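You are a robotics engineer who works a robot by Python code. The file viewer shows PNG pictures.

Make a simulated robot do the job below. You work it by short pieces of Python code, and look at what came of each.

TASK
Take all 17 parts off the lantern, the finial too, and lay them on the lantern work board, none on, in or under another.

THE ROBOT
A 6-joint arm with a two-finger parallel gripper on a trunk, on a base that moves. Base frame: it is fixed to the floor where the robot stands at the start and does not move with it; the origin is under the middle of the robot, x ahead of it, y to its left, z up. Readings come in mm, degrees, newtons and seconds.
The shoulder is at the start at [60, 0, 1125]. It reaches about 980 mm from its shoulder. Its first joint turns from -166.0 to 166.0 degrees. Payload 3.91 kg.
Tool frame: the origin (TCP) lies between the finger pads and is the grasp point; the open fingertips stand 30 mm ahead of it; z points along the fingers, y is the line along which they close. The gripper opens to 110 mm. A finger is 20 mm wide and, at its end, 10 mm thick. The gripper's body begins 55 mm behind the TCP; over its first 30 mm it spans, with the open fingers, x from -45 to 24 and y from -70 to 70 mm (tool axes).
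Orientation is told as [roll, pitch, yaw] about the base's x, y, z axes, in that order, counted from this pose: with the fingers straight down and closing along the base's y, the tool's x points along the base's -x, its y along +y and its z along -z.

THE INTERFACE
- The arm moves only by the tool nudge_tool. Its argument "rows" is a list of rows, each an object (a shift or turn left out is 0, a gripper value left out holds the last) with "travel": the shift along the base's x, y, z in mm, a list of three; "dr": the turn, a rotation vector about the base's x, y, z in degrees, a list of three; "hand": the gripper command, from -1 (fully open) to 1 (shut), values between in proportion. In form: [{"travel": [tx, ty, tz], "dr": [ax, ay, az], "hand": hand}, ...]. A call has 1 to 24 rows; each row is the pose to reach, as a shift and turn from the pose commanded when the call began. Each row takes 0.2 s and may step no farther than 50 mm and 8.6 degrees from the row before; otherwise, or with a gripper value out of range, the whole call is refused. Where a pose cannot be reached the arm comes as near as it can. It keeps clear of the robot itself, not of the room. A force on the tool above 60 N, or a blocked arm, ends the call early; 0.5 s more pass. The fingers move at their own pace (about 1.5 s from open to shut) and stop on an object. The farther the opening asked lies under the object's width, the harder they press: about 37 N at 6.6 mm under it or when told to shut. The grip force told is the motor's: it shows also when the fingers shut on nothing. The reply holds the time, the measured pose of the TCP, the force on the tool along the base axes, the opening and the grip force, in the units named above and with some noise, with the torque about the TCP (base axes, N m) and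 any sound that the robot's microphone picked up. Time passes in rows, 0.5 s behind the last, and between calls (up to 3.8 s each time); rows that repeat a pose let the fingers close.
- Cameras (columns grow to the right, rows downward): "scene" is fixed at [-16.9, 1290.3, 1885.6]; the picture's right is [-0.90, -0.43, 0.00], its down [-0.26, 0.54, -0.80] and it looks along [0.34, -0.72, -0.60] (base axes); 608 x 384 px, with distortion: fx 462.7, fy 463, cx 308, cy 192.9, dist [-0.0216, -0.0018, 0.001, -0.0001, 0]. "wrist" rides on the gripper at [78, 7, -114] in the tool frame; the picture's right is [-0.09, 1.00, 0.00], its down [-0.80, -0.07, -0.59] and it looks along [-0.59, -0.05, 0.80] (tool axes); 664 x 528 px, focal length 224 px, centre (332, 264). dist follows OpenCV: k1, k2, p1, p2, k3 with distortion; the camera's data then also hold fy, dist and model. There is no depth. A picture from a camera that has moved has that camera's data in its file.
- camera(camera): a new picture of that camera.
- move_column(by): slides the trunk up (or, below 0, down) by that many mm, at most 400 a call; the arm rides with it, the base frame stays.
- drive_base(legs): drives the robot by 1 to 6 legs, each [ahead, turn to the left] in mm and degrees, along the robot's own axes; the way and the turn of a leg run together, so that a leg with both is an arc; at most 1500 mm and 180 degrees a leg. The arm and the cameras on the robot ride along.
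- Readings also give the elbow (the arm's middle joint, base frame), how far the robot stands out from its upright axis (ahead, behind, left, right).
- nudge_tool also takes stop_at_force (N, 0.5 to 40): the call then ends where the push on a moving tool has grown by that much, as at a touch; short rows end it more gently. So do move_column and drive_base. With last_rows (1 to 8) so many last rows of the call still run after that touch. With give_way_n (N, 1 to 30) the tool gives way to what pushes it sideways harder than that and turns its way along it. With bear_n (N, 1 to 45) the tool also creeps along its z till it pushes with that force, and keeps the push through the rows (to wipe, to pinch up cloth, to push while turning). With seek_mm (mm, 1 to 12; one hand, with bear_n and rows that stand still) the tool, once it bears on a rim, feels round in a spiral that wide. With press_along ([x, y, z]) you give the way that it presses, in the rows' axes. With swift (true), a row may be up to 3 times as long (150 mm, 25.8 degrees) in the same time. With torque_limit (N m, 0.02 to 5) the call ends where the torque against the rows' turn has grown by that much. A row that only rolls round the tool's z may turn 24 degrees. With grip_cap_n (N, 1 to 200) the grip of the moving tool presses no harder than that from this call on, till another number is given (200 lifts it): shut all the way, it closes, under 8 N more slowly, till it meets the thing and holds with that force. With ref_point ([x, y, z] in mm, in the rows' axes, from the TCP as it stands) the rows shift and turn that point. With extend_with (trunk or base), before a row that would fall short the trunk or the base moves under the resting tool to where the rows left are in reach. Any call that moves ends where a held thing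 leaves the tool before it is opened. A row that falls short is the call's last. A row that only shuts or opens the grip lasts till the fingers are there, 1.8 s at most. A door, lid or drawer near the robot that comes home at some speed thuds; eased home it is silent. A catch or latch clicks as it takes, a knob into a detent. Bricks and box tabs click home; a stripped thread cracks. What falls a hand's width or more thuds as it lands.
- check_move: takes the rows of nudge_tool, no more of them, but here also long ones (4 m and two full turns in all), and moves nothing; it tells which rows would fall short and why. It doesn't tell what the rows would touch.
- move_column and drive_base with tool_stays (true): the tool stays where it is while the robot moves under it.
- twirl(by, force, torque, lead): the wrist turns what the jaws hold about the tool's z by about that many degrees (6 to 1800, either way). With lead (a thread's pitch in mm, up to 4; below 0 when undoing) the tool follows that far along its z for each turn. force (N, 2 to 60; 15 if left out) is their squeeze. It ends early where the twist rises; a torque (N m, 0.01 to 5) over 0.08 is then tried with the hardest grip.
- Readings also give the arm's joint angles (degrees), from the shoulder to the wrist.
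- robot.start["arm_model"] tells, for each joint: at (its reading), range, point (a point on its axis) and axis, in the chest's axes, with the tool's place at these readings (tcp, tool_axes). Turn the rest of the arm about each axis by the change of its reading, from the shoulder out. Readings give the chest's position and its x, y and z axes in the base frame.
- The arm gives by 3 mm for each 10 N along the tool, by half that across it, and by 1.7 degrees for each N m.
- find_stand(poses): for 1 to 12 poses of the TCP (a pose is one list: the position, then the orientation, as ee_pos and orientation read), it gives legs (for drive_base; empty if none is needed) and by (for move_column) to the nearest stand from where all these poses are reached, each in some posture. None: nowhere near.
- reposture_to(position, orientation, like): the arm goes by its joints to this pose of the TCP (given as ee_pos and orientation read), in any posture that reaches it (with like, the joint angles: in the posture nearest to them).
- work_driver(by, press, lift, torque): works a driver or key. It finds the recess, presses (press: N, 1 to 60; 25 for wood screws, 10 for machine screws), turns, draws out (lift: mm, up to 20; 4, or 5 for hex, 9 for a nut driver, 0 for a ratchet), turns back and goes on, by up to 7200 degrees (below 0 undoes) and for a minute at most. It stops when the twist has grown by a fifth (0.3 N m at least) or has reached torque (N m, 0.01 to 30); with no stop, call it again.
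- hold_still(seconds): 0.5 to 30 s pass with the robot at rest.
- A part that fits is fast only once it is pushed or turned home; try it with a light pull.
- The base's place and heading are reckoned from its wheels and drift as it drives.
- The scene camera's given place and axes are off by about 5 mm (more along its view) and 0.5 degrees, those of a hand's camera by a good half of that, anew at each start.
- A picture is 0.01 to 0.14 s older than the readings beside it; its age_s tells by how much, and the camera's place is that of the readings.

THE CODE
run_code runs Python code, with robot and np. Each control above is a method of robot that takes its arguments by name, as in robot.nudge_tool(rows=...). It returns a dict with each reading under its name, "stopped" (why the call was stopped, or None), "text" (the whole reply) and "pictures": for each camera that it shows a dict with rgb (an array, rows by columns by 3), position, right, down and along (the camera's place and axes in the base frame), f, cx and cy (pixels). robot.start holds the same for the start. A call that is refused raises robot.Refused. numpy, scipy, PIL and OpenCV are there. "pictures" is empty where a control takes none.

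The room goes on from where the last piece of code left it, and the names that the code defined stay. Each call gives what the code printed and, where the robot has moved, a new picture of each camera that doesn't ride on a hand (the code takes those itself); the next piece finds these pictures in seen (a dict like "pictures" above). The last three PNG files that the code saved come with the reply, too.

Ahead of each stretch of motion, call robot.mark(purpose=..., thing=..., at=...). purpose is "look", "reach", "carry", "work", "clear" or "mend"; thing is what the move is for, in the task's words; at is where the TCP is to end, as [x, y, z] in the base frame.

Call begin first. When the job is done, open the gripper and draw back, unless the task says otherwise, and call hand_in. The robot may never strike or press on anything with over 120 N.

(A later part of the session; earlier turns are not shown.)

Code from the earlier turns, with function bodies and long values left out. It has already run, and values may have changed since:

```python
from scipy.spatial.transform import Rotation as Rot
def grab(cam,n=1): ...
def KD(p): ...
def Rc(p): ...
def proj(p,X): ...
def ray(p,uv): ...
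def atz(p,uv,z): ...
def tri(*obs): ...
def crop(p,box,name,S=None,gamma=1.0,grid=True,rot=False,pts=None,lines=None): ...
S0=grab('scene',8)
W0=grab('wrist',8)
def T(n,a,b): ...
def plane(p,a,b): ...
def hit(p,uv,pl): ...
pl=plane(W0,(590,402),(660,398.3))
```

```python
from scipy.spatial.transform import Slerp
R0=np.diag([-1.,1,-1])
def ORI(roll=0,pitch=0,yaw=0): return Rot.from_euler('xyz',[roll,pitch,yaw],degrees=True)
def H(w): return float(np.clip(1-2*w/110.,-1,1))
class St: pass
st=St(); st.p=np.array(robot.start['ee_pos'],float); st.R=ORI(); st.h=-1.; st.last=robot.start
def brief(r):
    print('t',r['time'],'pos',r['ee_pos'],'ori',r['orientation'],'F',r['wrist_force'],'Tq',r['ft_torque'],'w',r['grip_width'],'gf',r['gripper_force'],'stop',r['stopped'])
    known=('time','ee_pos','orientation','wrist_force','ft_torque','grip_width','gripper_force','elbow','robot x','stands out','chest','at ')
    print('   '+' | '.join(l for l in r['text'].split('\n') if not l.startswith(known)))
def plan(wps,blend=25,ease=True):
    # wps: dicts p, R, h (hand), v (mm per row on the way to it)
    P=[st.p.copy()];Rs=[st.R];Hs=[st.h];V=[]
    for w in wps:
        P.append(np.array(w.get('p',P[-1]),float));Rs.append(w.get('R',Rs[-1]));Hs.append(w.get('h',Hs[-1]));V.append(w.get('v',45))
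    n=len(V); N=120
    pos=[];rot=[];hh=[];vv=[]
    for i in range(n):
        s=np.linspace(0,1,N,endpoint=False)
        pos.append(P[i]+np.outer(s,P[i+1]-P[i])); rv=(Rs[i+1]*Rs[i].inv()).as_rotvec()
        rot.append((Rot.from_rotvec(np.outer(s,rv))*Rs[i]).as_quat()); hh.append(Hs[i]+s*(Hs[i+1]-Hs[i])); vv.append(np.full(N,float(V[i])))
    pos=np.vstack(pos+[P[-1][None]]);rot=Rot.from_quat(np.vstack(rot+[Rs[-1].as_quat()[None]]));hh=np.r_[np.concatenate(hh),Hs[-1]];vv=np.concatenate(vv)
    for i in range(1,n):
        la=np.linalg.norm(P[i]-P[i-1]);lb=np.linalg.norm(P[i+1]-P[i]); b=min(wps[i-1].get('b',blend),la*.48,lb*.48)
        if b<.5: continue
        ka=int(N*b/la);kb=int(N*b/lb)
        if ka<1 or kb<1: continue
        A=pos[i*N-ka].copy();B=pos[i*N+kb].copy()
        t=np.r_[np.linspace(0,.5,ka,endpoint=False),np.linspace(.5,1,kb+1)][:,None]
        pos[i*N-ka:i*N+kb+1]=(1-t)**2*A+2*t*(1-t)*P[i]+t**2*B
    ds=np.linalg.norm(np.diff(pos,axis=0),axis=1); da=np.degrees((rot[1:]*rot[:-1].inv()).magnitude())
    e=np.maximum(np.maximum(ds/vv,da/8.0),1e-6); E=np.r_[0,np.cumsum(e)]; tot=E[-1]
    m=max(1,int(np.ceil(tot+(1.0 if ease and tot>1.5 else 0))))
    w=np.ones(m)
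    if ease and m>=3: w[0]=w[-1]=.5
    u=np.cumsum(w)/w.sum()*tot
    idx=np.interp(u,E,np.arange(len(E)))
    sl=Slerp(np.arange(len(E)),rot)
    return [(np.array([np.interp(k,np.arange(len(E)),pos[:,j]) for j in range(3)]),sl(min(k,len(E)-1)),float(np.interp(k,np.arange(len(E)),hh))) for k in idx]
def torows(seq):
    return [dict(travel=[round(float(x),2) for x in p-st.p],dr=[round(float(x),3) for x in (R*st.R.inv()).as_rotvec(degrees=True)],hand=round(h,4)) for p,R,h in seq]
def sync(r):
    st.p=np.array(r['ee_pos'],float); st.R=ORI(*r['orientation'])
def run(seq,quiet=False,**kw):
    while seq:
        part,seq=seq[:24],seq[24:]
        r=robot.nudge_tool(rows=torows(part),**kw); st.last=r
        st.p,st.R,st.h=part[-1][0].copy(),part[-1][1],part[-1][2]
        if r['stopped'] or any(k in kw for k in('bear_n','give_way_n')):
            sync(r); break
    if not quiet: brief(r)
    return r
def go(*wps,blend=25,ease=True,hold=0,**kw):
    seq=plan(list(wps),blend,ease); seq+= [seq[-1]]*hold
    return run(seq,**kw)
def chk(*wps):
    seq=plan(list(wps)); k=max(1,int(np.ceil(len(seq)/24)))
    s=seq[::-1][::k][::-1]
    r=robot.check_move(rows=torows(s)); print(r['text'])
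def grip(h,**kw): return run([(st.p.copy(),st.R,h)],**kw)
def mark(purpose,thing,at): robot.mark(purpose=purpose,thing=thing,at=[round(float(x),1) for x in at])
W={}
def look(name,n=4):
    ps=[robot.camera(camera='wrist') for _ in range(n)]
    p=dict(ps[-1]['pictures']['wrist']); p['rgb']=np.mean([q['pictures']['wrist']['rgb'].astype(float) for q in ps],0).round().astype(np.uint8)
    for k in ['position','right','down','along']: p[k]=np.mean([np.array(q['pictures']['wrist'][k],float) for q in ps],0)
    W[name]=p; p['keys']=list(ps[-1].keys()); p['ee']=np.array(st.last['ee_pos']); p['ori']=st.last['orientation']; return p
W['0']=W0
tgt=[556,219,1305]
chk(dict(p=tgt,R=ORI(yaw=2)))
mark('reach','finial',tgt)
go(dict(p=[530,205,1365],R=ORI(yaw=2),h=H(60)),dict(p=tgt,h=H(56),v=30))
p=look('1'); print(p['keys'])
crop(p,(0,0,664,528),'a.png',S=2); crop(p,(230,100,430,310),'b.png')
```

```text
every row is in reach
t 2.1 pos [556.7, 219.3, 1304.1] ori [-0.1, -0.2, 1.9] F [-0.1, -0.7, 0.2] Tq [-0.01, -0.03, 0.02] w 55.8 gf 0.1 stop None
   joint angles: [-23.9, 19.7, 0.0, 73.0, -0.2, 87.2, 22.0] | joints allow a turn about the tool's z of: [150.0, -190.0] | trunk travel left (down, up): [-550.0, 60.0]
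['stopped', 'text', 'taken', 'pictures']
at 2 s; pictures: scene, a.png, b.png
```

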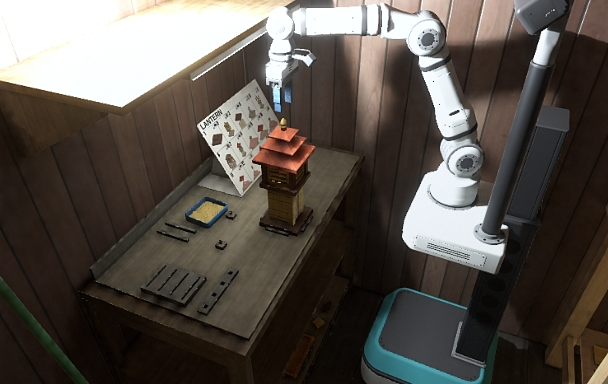

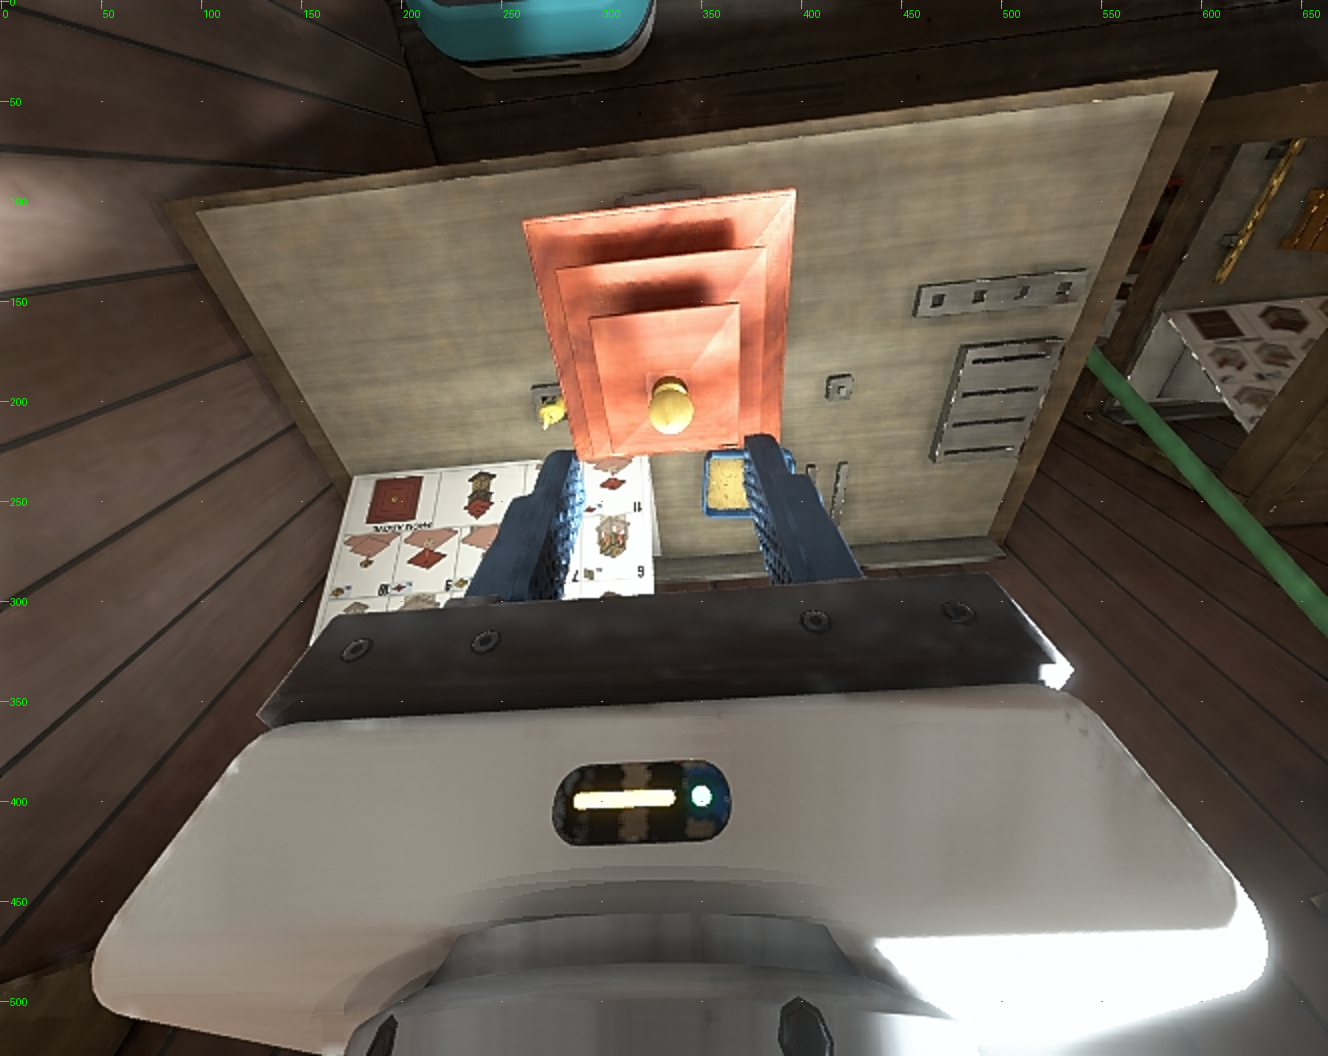

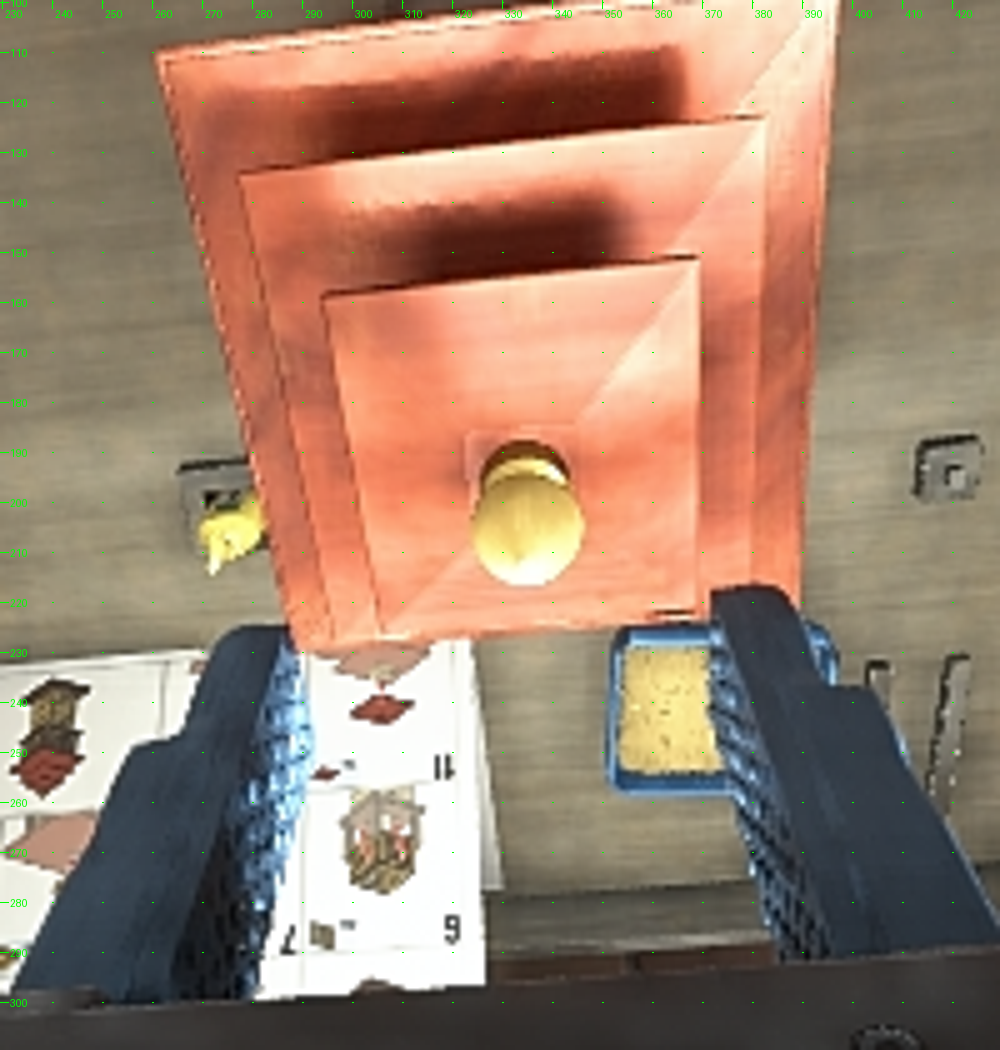

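```python
p=W['1']; S1=grab('scene',6)
def tool2w(ee,ori,X): return np.array(ee)+ (ORI(*ori).as_matrix()@R0@np.atleast_2d(X).T).T
tips=np.array([[sx*10,sy*27.9,30] for sx in(1,-1) for sy in(1,-1)])
print(proj(p,tool2w(p['ee'],p['ori'],tips)))
crop(p,(250,80,410,240),'a.png',pts=tool2w(p['ee'],p['ori'],tips))
crop(p,(440,30,620,250),'b.png')
crop(S1,(250,60,320,150),'c.png',pts=tool2w(p['ee'],p['ori'],tips),gamma=.7)
```

```text
[[371.90582393 218.58002705]
 [292.39871402 224.98881279]
 [371.41314083 243.31491423]
 [297.44435143 248.86891036]]
at 2 s; pictures: a.png, b.png, c.png
```

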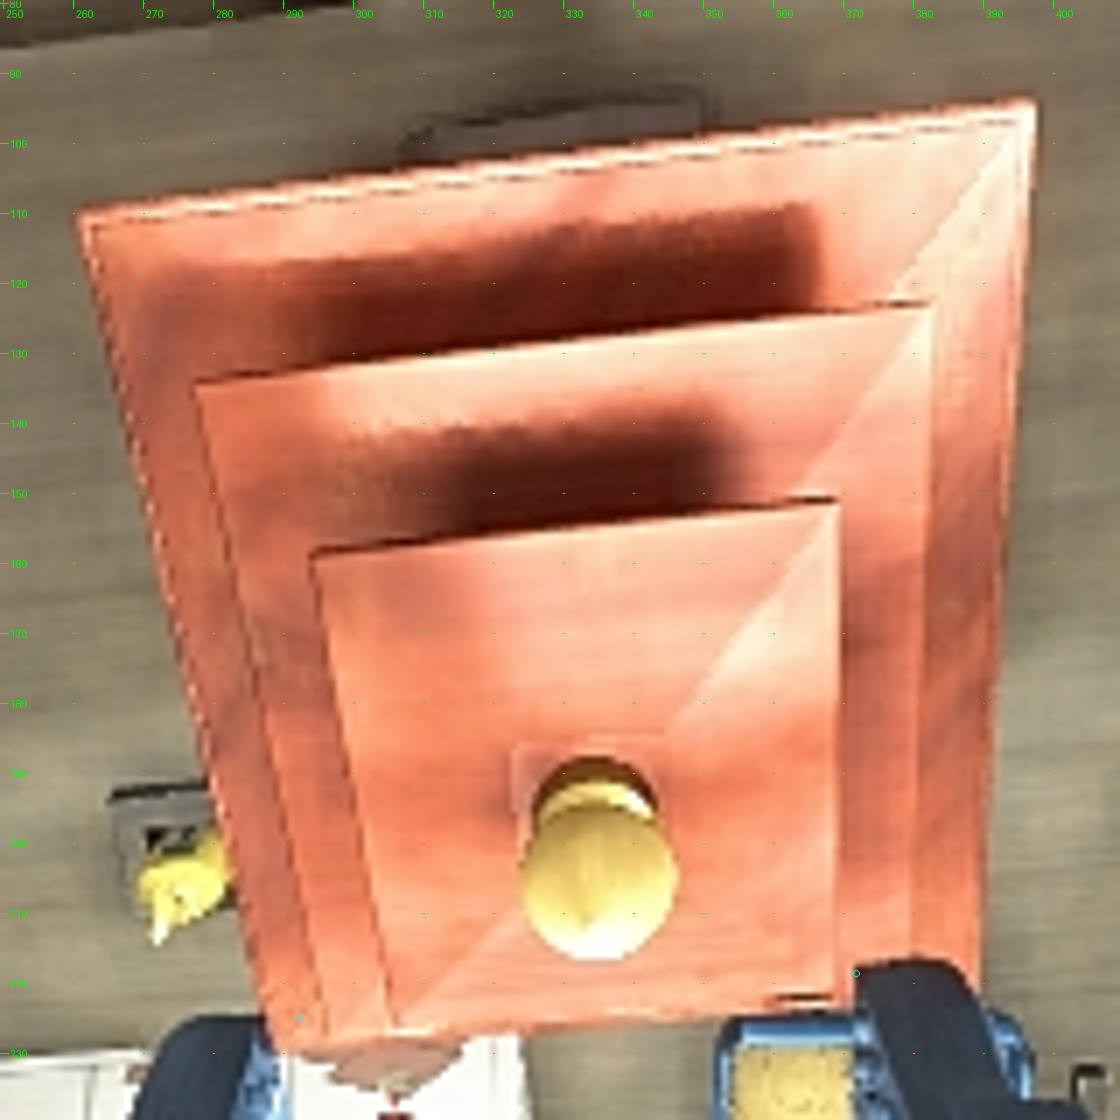

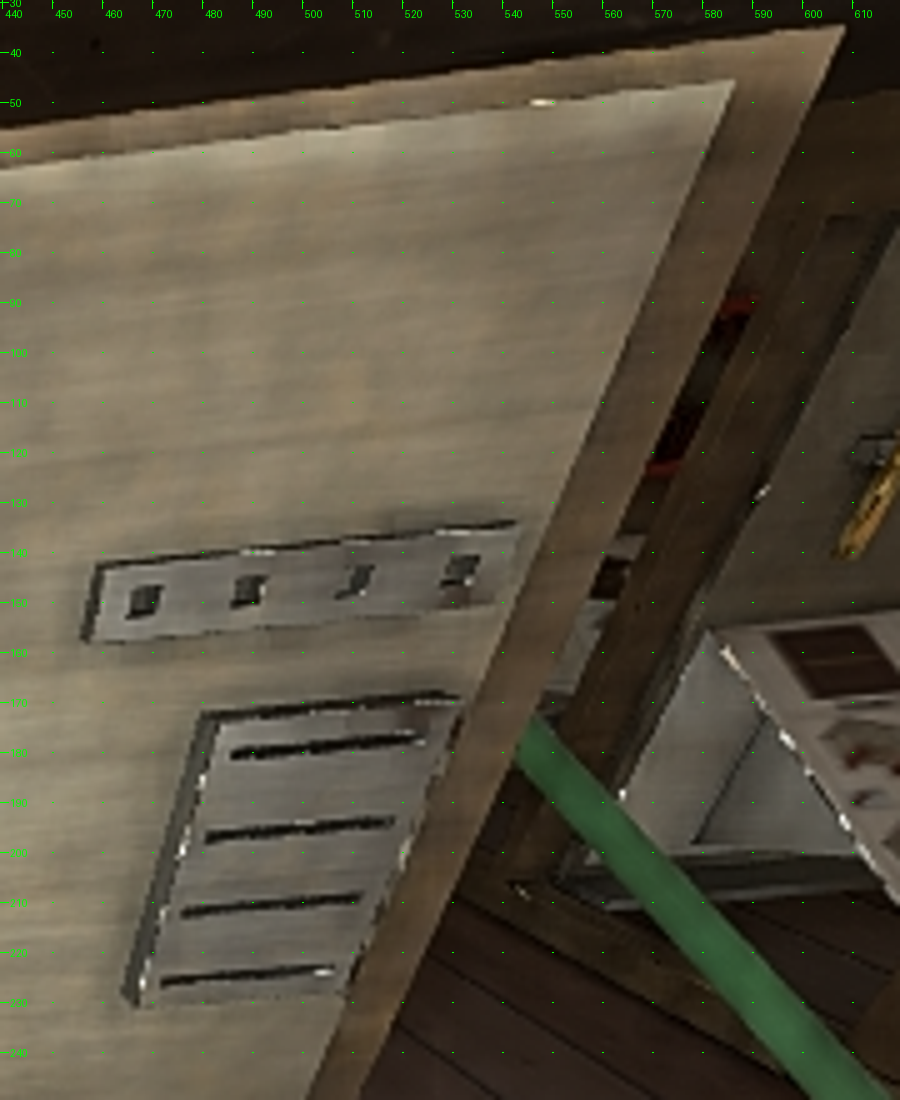

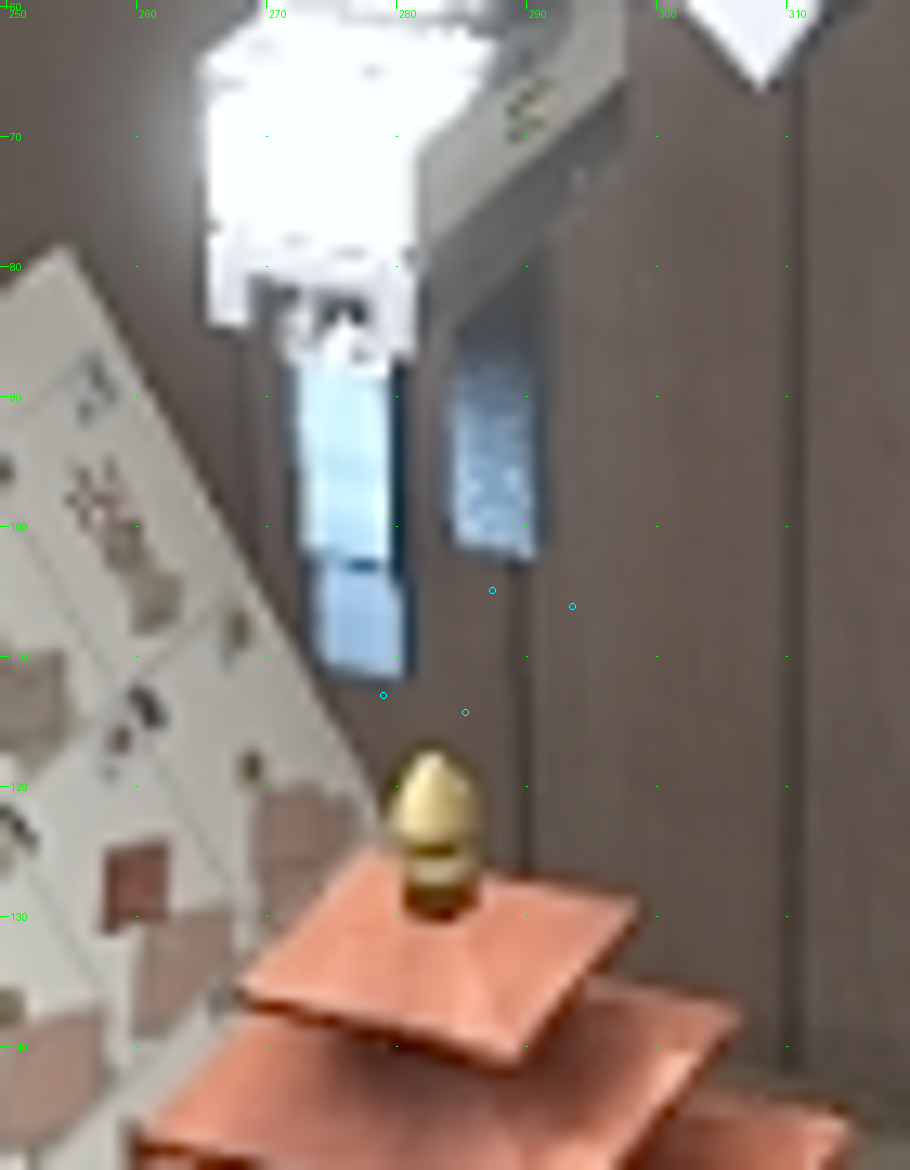

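```python
from scipy.optimize import least_squares
CAL=dict(w=np.zeros(6),s=np.zeros(6))
def corr(p,c=None):
    if c is None: c=CAL['s' if 'dist' in p else 'w']
    R=Rc(p); q=dict(p); q['position']=np.array(p['position'])+R.T@c[:3]
    R2=Rot.from_rotvec(c[3:],degrees=True).as_matrix().T@R
    q['right'],q['down'],q['along']=R2; return q
W['S']=S0
OBS=[] # view, name, uv
def ob(v,**k):
    for n,uv in k.items(): OBS.append((v,n,np.array(uv,float)))
ob('S',r3a=(289,141),r3b=(298.5,128.8),r2a=(292.3,154.8),r2b=(306.3,137),r1a=(295.5,172.5),r1b=(315.3,145.5),bnl=(248,338),h0=(229.8,272.3),h1=(222.2,282.8),h2=(213.8,294),h3=(205.2,305.8),s0a=(199,277),s0b=(181.5,298),s3a=(165,265.5),s3b=(146,286),r3c=(268,135.6),r3d=(277.5,124.5),r2c=(260,146.5),r1c=(252,159.5))
ob('0',r3a=(410.3,217.2),r3b=(372.3,221.3),r2a=(416.3,200.3),r2b=(359.8,206.8),r1a=(422.5,181.5),r1b=(347,190.8),bnl=(543.3,118.5),h0=(465.3,185.5),h1=(480.3,183.7),h2=(495.8,181.8),h3=(511,180.2),s0a=(479.5,205.8),s0b=(508,202.5),s3a=(470.5,237.8),s3b=(496,235.2),bnr=(207.5,167),tnl=(558,110.7),r3d=(373.3,253.3))
ob('1',r3a=(369.3,151.3),r3b=(293.8,158.7),r2a=(382.3,123),r2b=(277.5,134.3),r1a=(397.5,94),r1b=(260.5,110),bnl=(586.3,45.7),h0=(468.5,149.8),h1=(489.5,147.7),h2=(510.8,145.7),h3=(531.8,143.5),s0a=(485.8,180.3),s0b=(524.5,176.8),s3a=(471.5,226),s3b=(506,223.2),bnr=(98.5,106),tnl=(608.5,34.7),r3c=(368.7,222),r3d=(305.5,226.5))
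FIX=[('S',tool2w(W['1']['ee'],W['1']['ori'],[10,-29,30])[0],(290.7,102.6),.7),('S',tool2w(W['1']['ee'],W['1']['ori'],[-10,-29,30])[0],(284.5,101.3),.7),
     ('S',tool2w(W['1']['ee'],W['1']['ori'],[0,34,30])[0],(277.3,111.3),1.),
     ('1',tool2w(W['1']['ee'],W['1']['ori'],[10,29.5,30])[0],(372,217.3),1.),('1',tool2w(W['1']['ee'],W['1']['ori'],[10,-29.5,30])[0],(287.7,224.5),1.)]
LEVEL=[['r3a','r3b','r3c','r3d'],['r2a','r2b','r2c'],['r1a','r1b','r1c'],['h0','h1','h2','h3'],['s0a','s0b','s3a','s3b'],['bnl','bnr']]
PT={}
def BA(verbose=True):
    names=sorted({n for v,n,uv in OBS}); views=sorted({v for v,n,uv in OBS}-{'S'})
    X0=[]
    for n in names:
        o=[(corr(W[v]),uv) for v,m,uv in OBS if m==n]
        X0.append(tri(*o)[0] if len(o)>1 else atz(o[0][0],o[0][1],PT[[g for g in LEVEL if n in g][0][0]][2] if PT else 1140))
    ix={n:i for i,n in enumerate(names)}
    def unpack(x):
        dv=x[12:12+6*len(views)].reshape(-1,6); X=x[12+6*len(views):].reshape(-1,3)
        C={v:corr(W[v],x[:6]+dv[i]) for i,v in enumerate(views)}; C['S']=corr(W['S'],x[6:12]); return C,X,dv
    def res(x,split=False):
        C,X,dv=unpack(x); r=[];d={}
        for v in C:
            o=[(ix[n],uv) for w,n,uv in OBS if w==v]
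            e=proj(C[v],X[[i for i,_ in o]])-np.array([u for _,u in o]); r.append(e.ravel()/.4); d[v]=e
        for v,Xf,uv,s in FIX:
            e=proj(C[v],Xf)[0]-uv; r.append(e/s); d.setdefault('fix',[]).append(e)
        for g in LEVEL:
            z=X[[ix[n] for n in g if n in ix],2]; r.append((z-z.mean())/.5)
        r+= [x[:3]/2.5,x[3:6]/.3,x[6:9]/6,x[9:12]/.5,(dv[:,:3]/.4).ravel(),(dv[:,3:]/.08).ravel()]
        return d if split else np.concatenate(r)
    s=least_squares(res,np.r_[CAL['w'],CAL['s'],np.zeros(6*len(views)),np.ravel(X0)],loss='soft_l1')
    CAL['w'],CAL['s']=s.x[:6],s.x[6:12]; C,X,dv=unpack(s.x)
    for n in names: PT[n]=X[ix[n]]
    print('cal',CAL['w'].round(2),CAL['s'].round(2))
    d=res(s.x,True); print({k:round(float(np.sqrt(np.mean(np.square(v)))),2) for k,v in d.items()}); print('fix',np.round(d['fix'],1).tolist())
    if verbose:
        for n in names: print(n,PT[n].round(1))
BA()
```

```text
cal [ 1.55 -0.09  1.4  -0.12  0.11 -0.04] [ 1.99 -1.59  1.35 -0.44  0.37 -0.09]
{'0': 0.23, '1': 0.11, 'S': 0.41, 'fix': 0.32}
fix [[-0.5, 0.1], [-0.5, 0.2], [0.3, 0.0], [0.2, 0.2], [-0.4, -0.3]]
bnl [427.3 691.1 851. ]
bnr [ 468.1 -258.   850.9]
h0 [588.3 523.7 862.9]
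h1 [586.3 568.5 863. ]
h2 [584.6 614.  863. ]
h3 [582.8 658.6 862.9]
r1a [ 479.5  293.9 1118. ]
r1b [ 485.6  145.3 1118.2]
r1c [ 625.4  297.8 1118.1]
r2a [ 501.4  272.9 1156.1]
r2b [ 505.6  167.5 1156.2]
r2c [ 607.9  275.6 1156.2]
r3a [ 519.9  256.3 1189.4]
r3b [ 522.5  186.3 1189.7]
r3c [ 590.9  259.  1189.7]
r3d [ 593.   188.8 1189.8]
s0a [656.3 582.6 868.9]
s0b [652.7 670.4 869.2]
s3a [777.  587.4 868.8]
s3b [773.6 676.1 868.9]
tnl [413.7 729.4 842.1]
at 2 s; pictures: none, as the robot has not moved
```

```python
C=lambda v: corr(W[v])
def T(*a):
    X,e=tri(*[(C(a[i]),a[i+1]) for i in range(0,len(a),2)]); print(X,np.round(e,1).tolist()); return X
print('bud'); T('S',(282.9,121.6),'1',(335.1,204.5),'0',(394.8,244.5))
print('tip'); T('S',(282.8,117.3),'1',(335.3,213))
def axz(v,uv,xy):
    p=C(v); d=ray(p,uv); o=p['position']; t=(np.array(xy)-o[:2])@d[:2]/(d[:2]@d[:2]); return (o+t*d).round(1)
for uv in [(282.8,117.3),(283,122),(283.2,124.5),(283.3,126.5),(283.4,128.7)]: print(uv,axz('S',uv,(556.6,222.4)))
for z in (1200,1205,1210): print(z,[atz(C('1'),uv,z).round(1) for uv in [(322.3,186.3),(344.3,184.5),(334.4,196)]])
print(np.linalg.norm(atz(C('1'),(324,204.5),1224)-atz(C('1'),(346.3,204.5),1224)))
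```

```text
bud
[ 554.9  222.5 1224.9] [[0.4, 0.4], [-0.8, 0.2], [0.5, 0.8]]
tip
[ 555.9  223.2 1240.6] [[-0.0, -0.0], [-0.0, -0.0]]
(282.8, 117.3) [ 556.3  222.3 1240. ]
(283, 122) [ 556.2  222.2 1224.5]
(283.2, 124.5) [ 555.9  222.  1216.1]
(283.3, 126.5) [ 555.8  222.  1209.4]
(283.4, 128.7) [ 555.7  221.9 1202. ]
1200 [array([ 546. ,  211.7, 1200. ]), array([ 545.4,  232.8, 1200. ]), array([ 556. ,  222.8, 1200. ])]
1205 [array([ 544.4,  212. , 1205. ]), array([ 543.8,  232.6, 1205. ]), array([ 554.2,  222.9, 1205. ])]
1210 [array([ 542.8,  212.3, 1210. ]), array([ 542.3,  232.4, 1210. ]), array([ 552.4,  222.9, 1210. ])]
19.926171379762152
at 2 s; pictures: none, as the robot has not moved
```

```python
AX=np.array([556.3,222.6]); YAW=2.2
mark('reach','finial',[*AX,1238])
go(dict(p=[*AX,1275],R=ORI(yaw=YAW),h=H(40),v=30),dict(p=[*AX,1238],h=H(34),v=20))
p=look('2'); crop(p,(250,130,420,310),'a.png')
grip(1,grip_cap_n=20)
mark('work','finial',[*AX,1263])
go(dict(p=[*AX,1263],v=5),stop_at_force=10)
p=look('3'); crop(p,(250,130,420,310),'b.png')
S=grab('scene',6); crop(S,(250,80,320,170),'c.png',gamma=.7)
```

```text
t 3.9 pos [556.5, 221.2, 1237.8] ori [-0.1, -0.2, 2.4] F [0.6, 0.2, 0.6] Tq [-0.07, 0.02, -0.03] w 34.5 gf 0.0 stop None
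   joint angles: [-24.2, 20.3, 0.0, 82.3, -0.2, 77.3, 21.8] | joints allow a turn about the tool's z of: [150.0, -190.0] | trunk travel left (down, up): [-550.0, 60.0]
t 5.5 pos [556.6, 221.4, 1237.3] ori [-0.1, -0.1, 2.4] F [-0.5, -0.1, -0.6] Tq [0.04, 0.01, -0.03] w 18.9 gf 17.8 stop None
   mean force: [-0.29, 0.29, -0.09] | joint angles: [-24.2, 20.4, 0.0, 82.3, -0.2, 77.3, 21.8] | joints allow a turn about the tool's z of: [150.0, -190.0] | trunk travel left (down, up): [-550.0, 60.0]
t 7.4 pos [556.6, 222.0, 1262.1] ori [-0.1, -0.1, 2.4] F [-0.1, 0.5, -3.6] Tq [0.02, -0.02, 0.01] w 18.9 gf 17.7 stop None
   joint angles: [-24.2, 20.0, 0.0, 78.9, -0.2, 81.1, 21.8] | joints allow a turn about the tool's z of: [150.0, -190.0] | trunk travel left (down, up): [-550.0, 60.0]
at 7 s; pictures: scene, a.png, b.png, c.png
```

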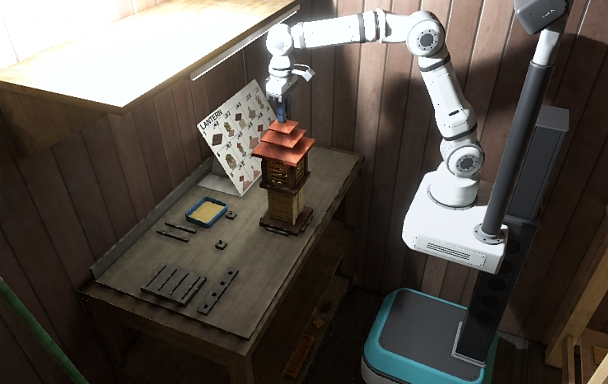

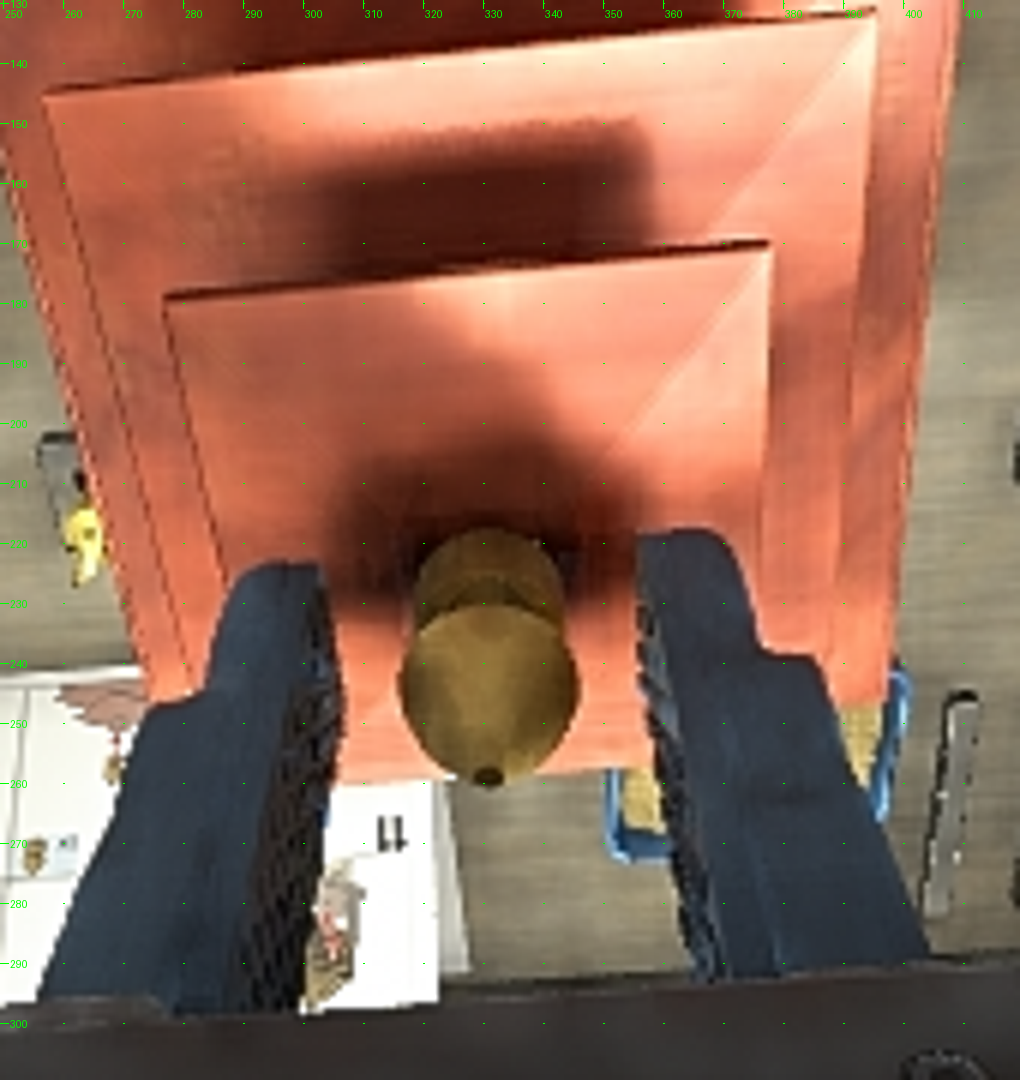

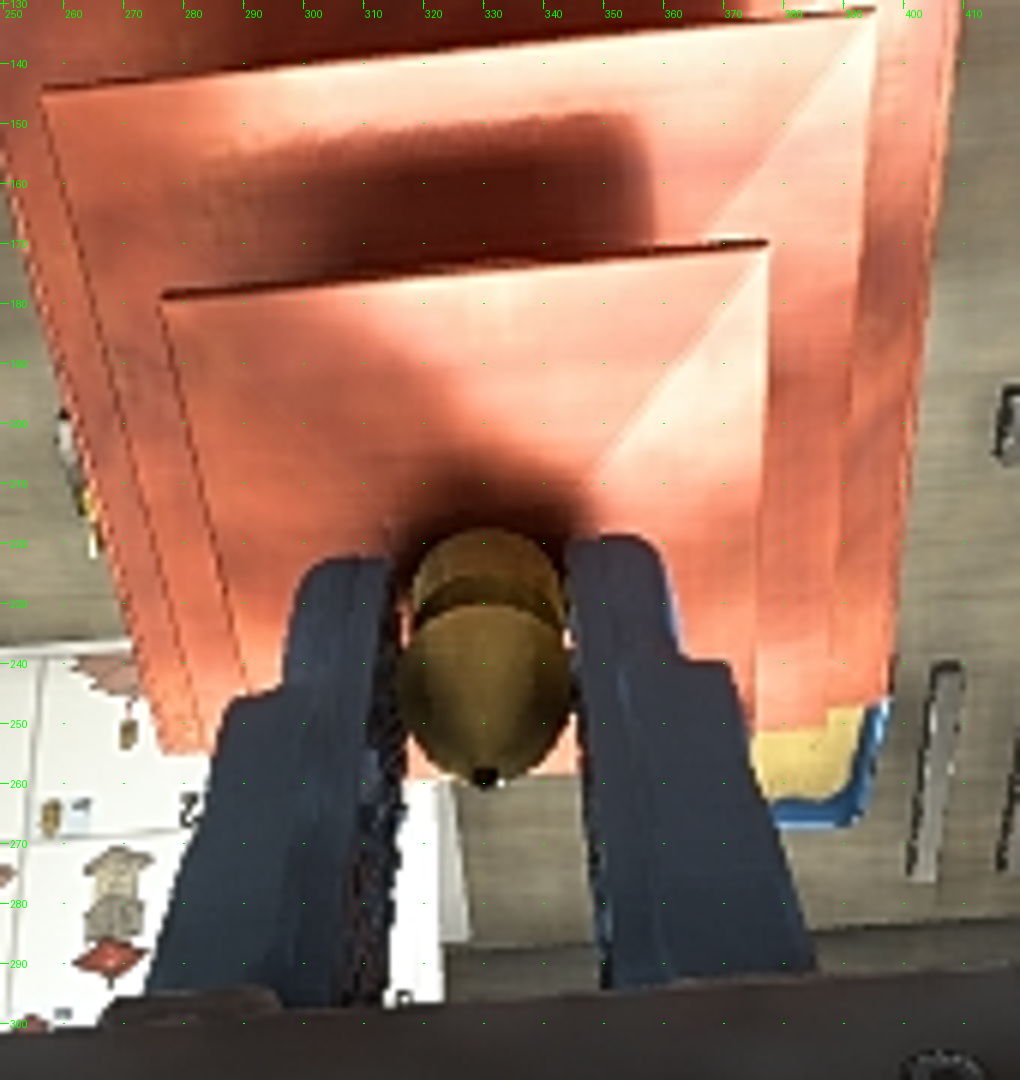

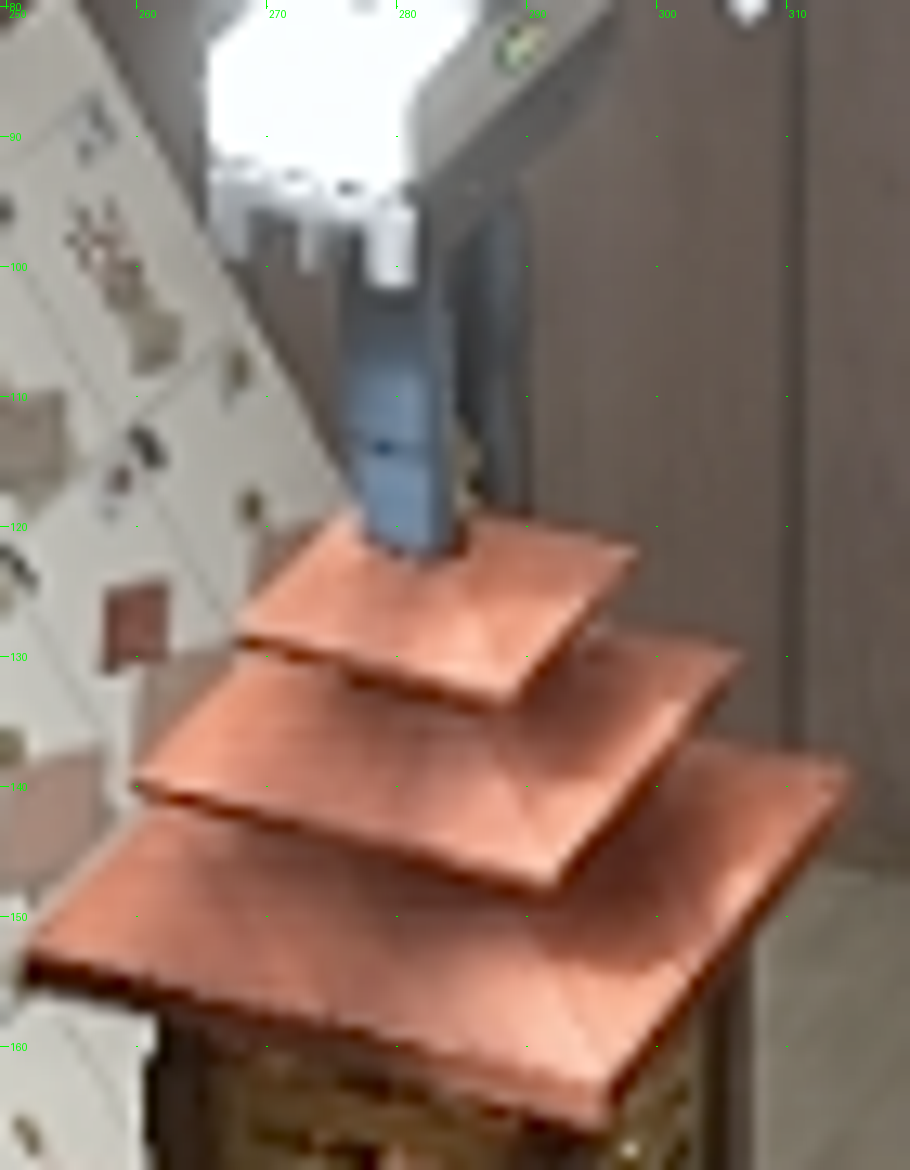

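```python
S3=grab('scene',10); crop(S3,(240,110,330,240),'a.png',gamma=.55)
p=look('3',10); crop(p,(130,230,300,330),'b.png',rot=True,grid=False,gamma=1.5)
crop(W['2'],(130,230,300,330),'c.png',rot=True,grid=False,gamma=1.5)
```

```text
at 7 s; pictures: a.png, b.png, c.png
```

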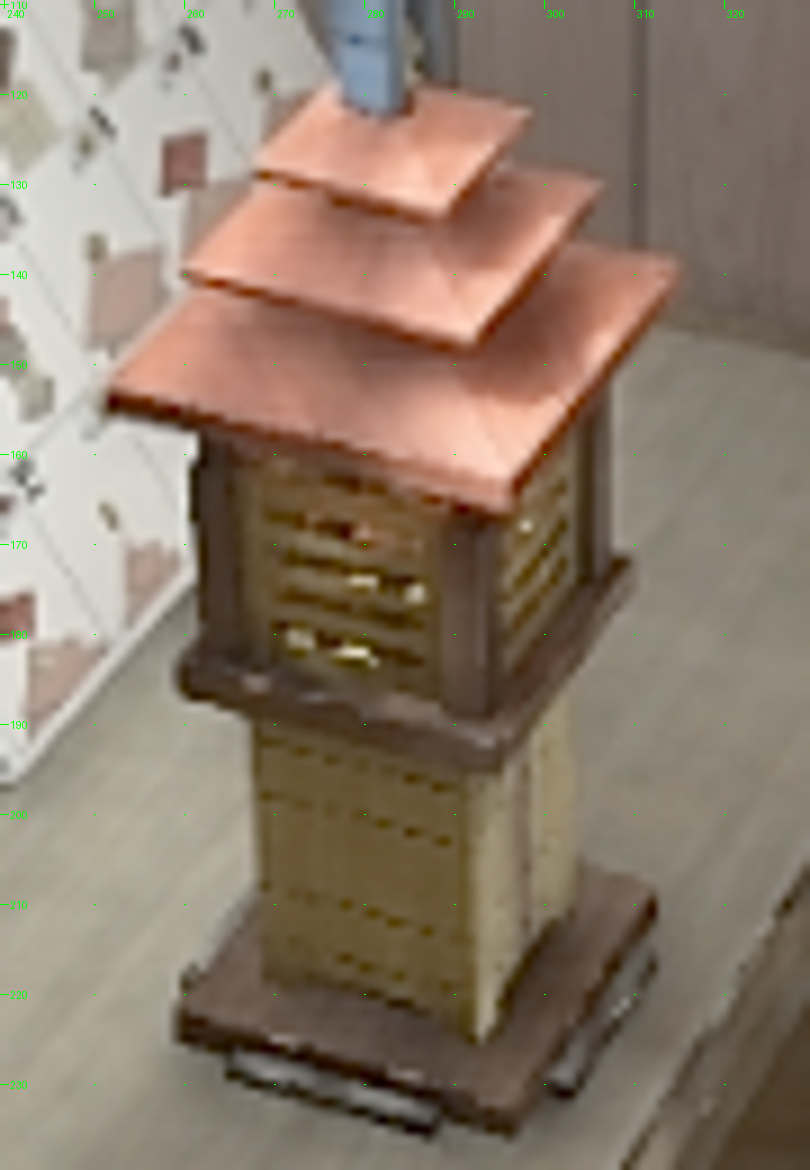

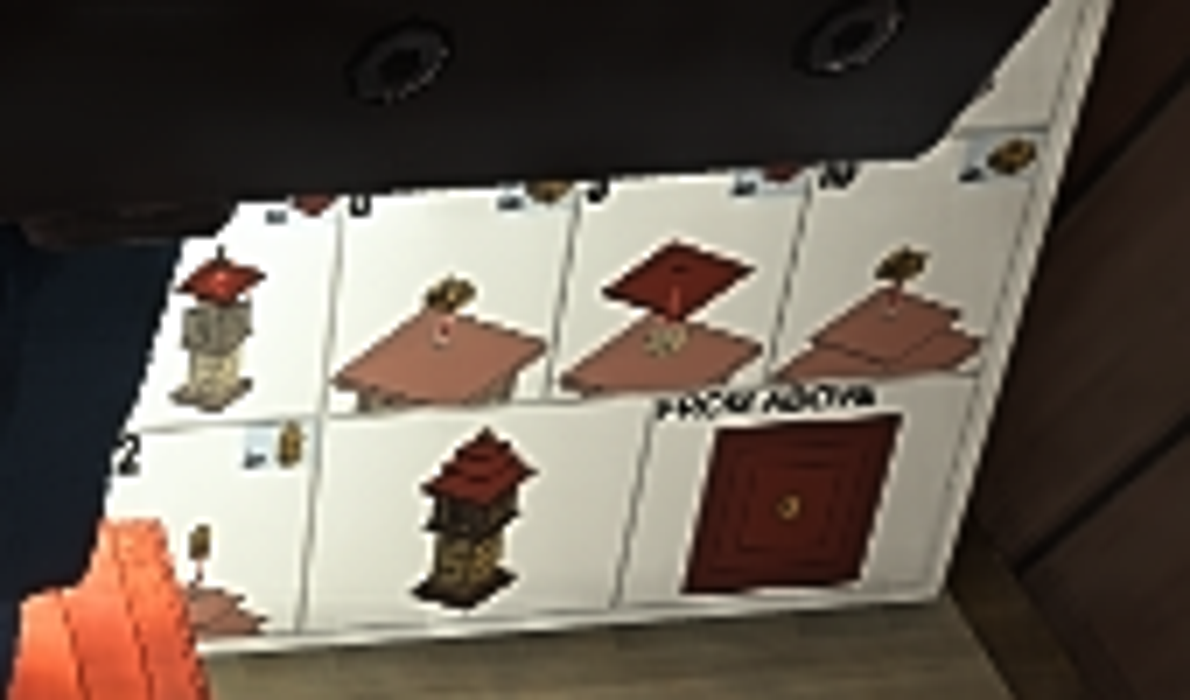

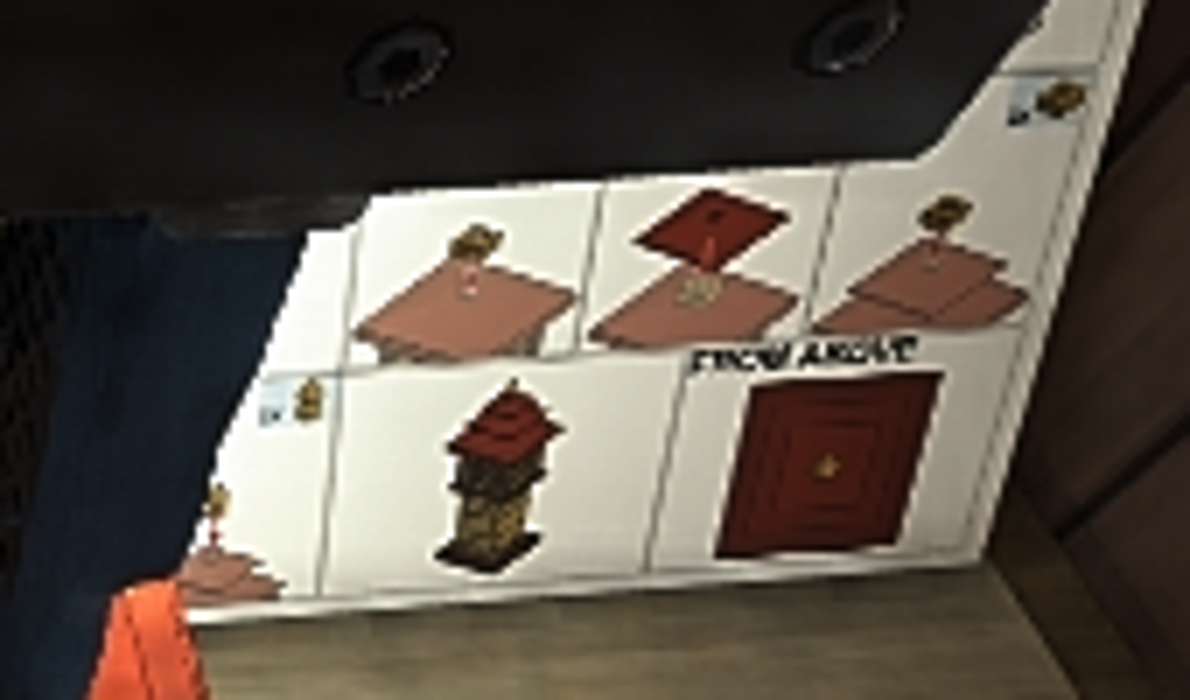

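```python
mark('mend','roof stack',[*AX,1238])
go(dict(p=[*AX,1238],v=4),stop_at_force=6,hold=2)
p=look('4'); crop(p,(250,130,420,310),'b.png')
S=grab('scene',8); crop(S,(240,110,330,240),'a.png',gamma=.55)
print(np.abs(S['rgb'][140:200,250:320].astype(int)-S0['rgb'][140:200,250:320]).mean())
```

```text
t 9.5 pos [555.5, 223.7, 1238.0] ori [-0.1, -0.1, 2.4] F [1.7, -0.2, -3.9] Tq [0.0, 0.0, 0.0] w 18.9 gf 18.1 stop None
   mean force: [-0.12, 0.21, -4.38] | joint angles: [-24.3, 20.3, 0.0, 82.3, -0.2, 77.3, 21.9] | joints allow a turn about the tool's z of: [150.0, -190.0] | trunk travel left (down, up): [-550.0, 60.0]
3.4214285714285713
at 10 s; pictures: scene, b.png, a.png
```

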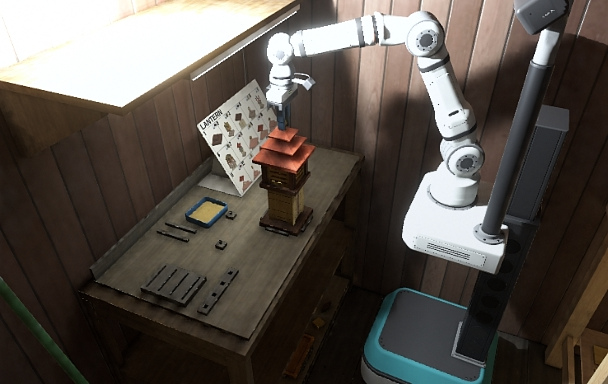

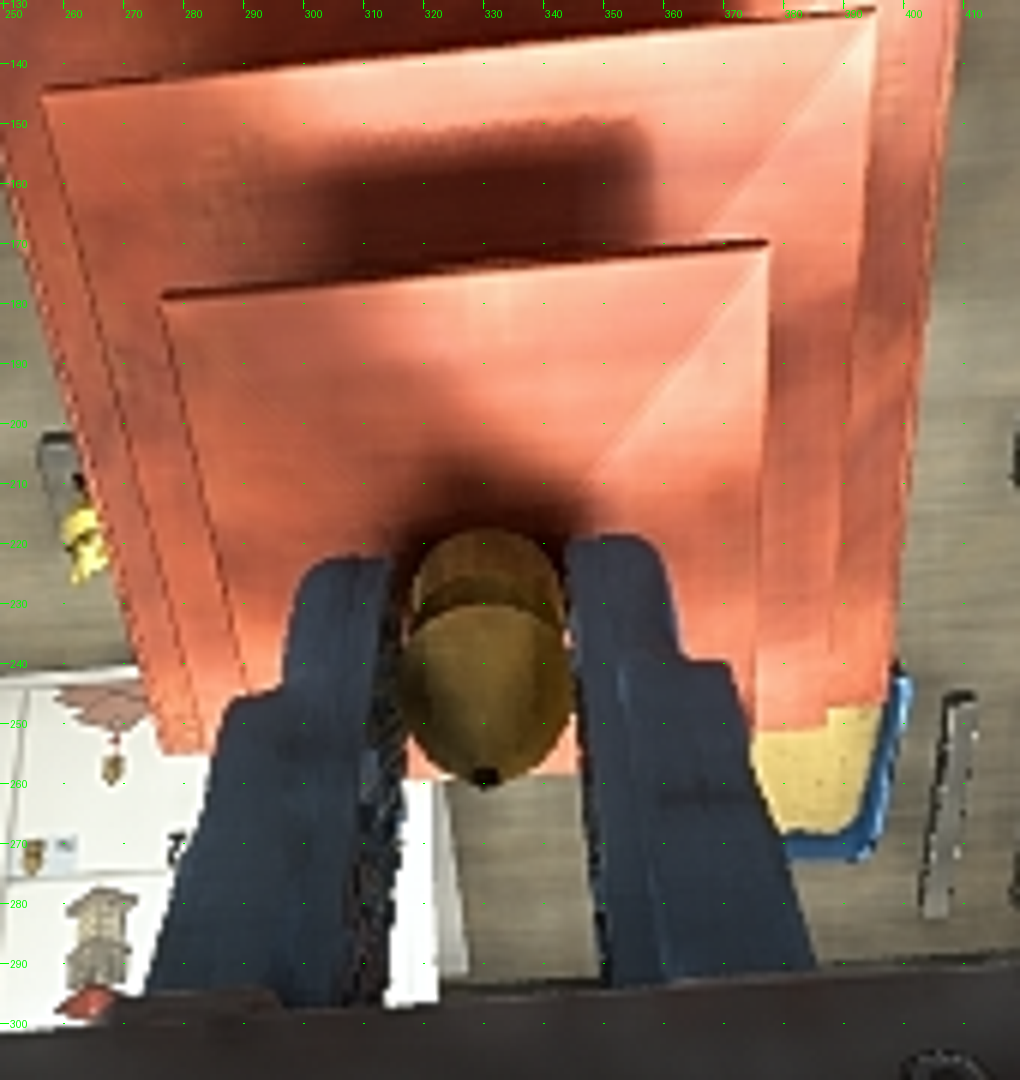

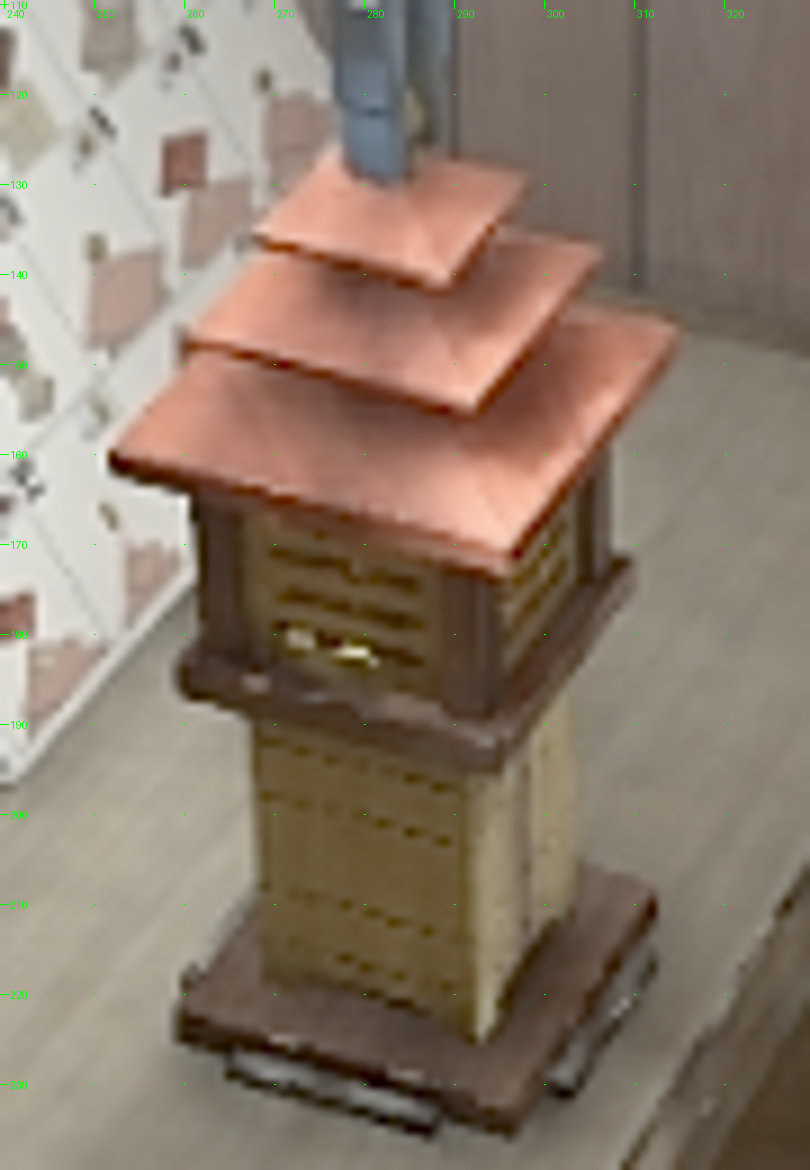

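```python
r=go(dict(p=[*AX,1236.3],v=1),stop_at_force=8,hold=3)
if r['wrist_force'][2]>-3 and not r['stopped']:
    mark('work','finial',st.p)
    seq=[(st.p.copy(),ORI(yaw=YAW+a),1.) for a in np.cumsum([2,3,4,5,6,6,6,6,6,6])]
    r=run(seq,torque_limit=0.2)
p=look('5'); crop(p,(200,60,460,310),'b.png')
S=grab('scene',8); crop(S,(240,110,330,240),'a.png',gamma=.55)
```

```text
t 10.9 pos [556.2, 220.8, 1237.2] ori [-0.2, -0.1, 2.4] F [-0.5, -0.1, -1.9] Tq [-0.05, 0.02, 0.03] w 18.9 gf 17.9 stop None
   mean force: [-0.07, 0.23, -2.48] | joint angles: [-24.2, 20.3, 0.0, 82.4, -0.2, 77.3, 21.8] | joints allow a turn about the tool's z of: [150.0, -190.0] | trunk travel left (down, up): [-550.0, 60.0]
t 14.5 pos [556.5, 221.3, 1237.2] ori [-0.2, 0.0, 52.2] F [-0.4, -0.2, 0.0] Tq [-0.02, 0.01, -0.05] w 18.6 gf 18.4 stop None
   joint angles: [-24.2, 20.4, 0.0, 82.2, -0.1, 77.3, -27.9] | joints allow a turn about the tool's z of: [200.0, -140.0] | trunk travel left (down, up): [-550.0, 60.0]
at 15 s; pictures: scene, b.png, a.png
```

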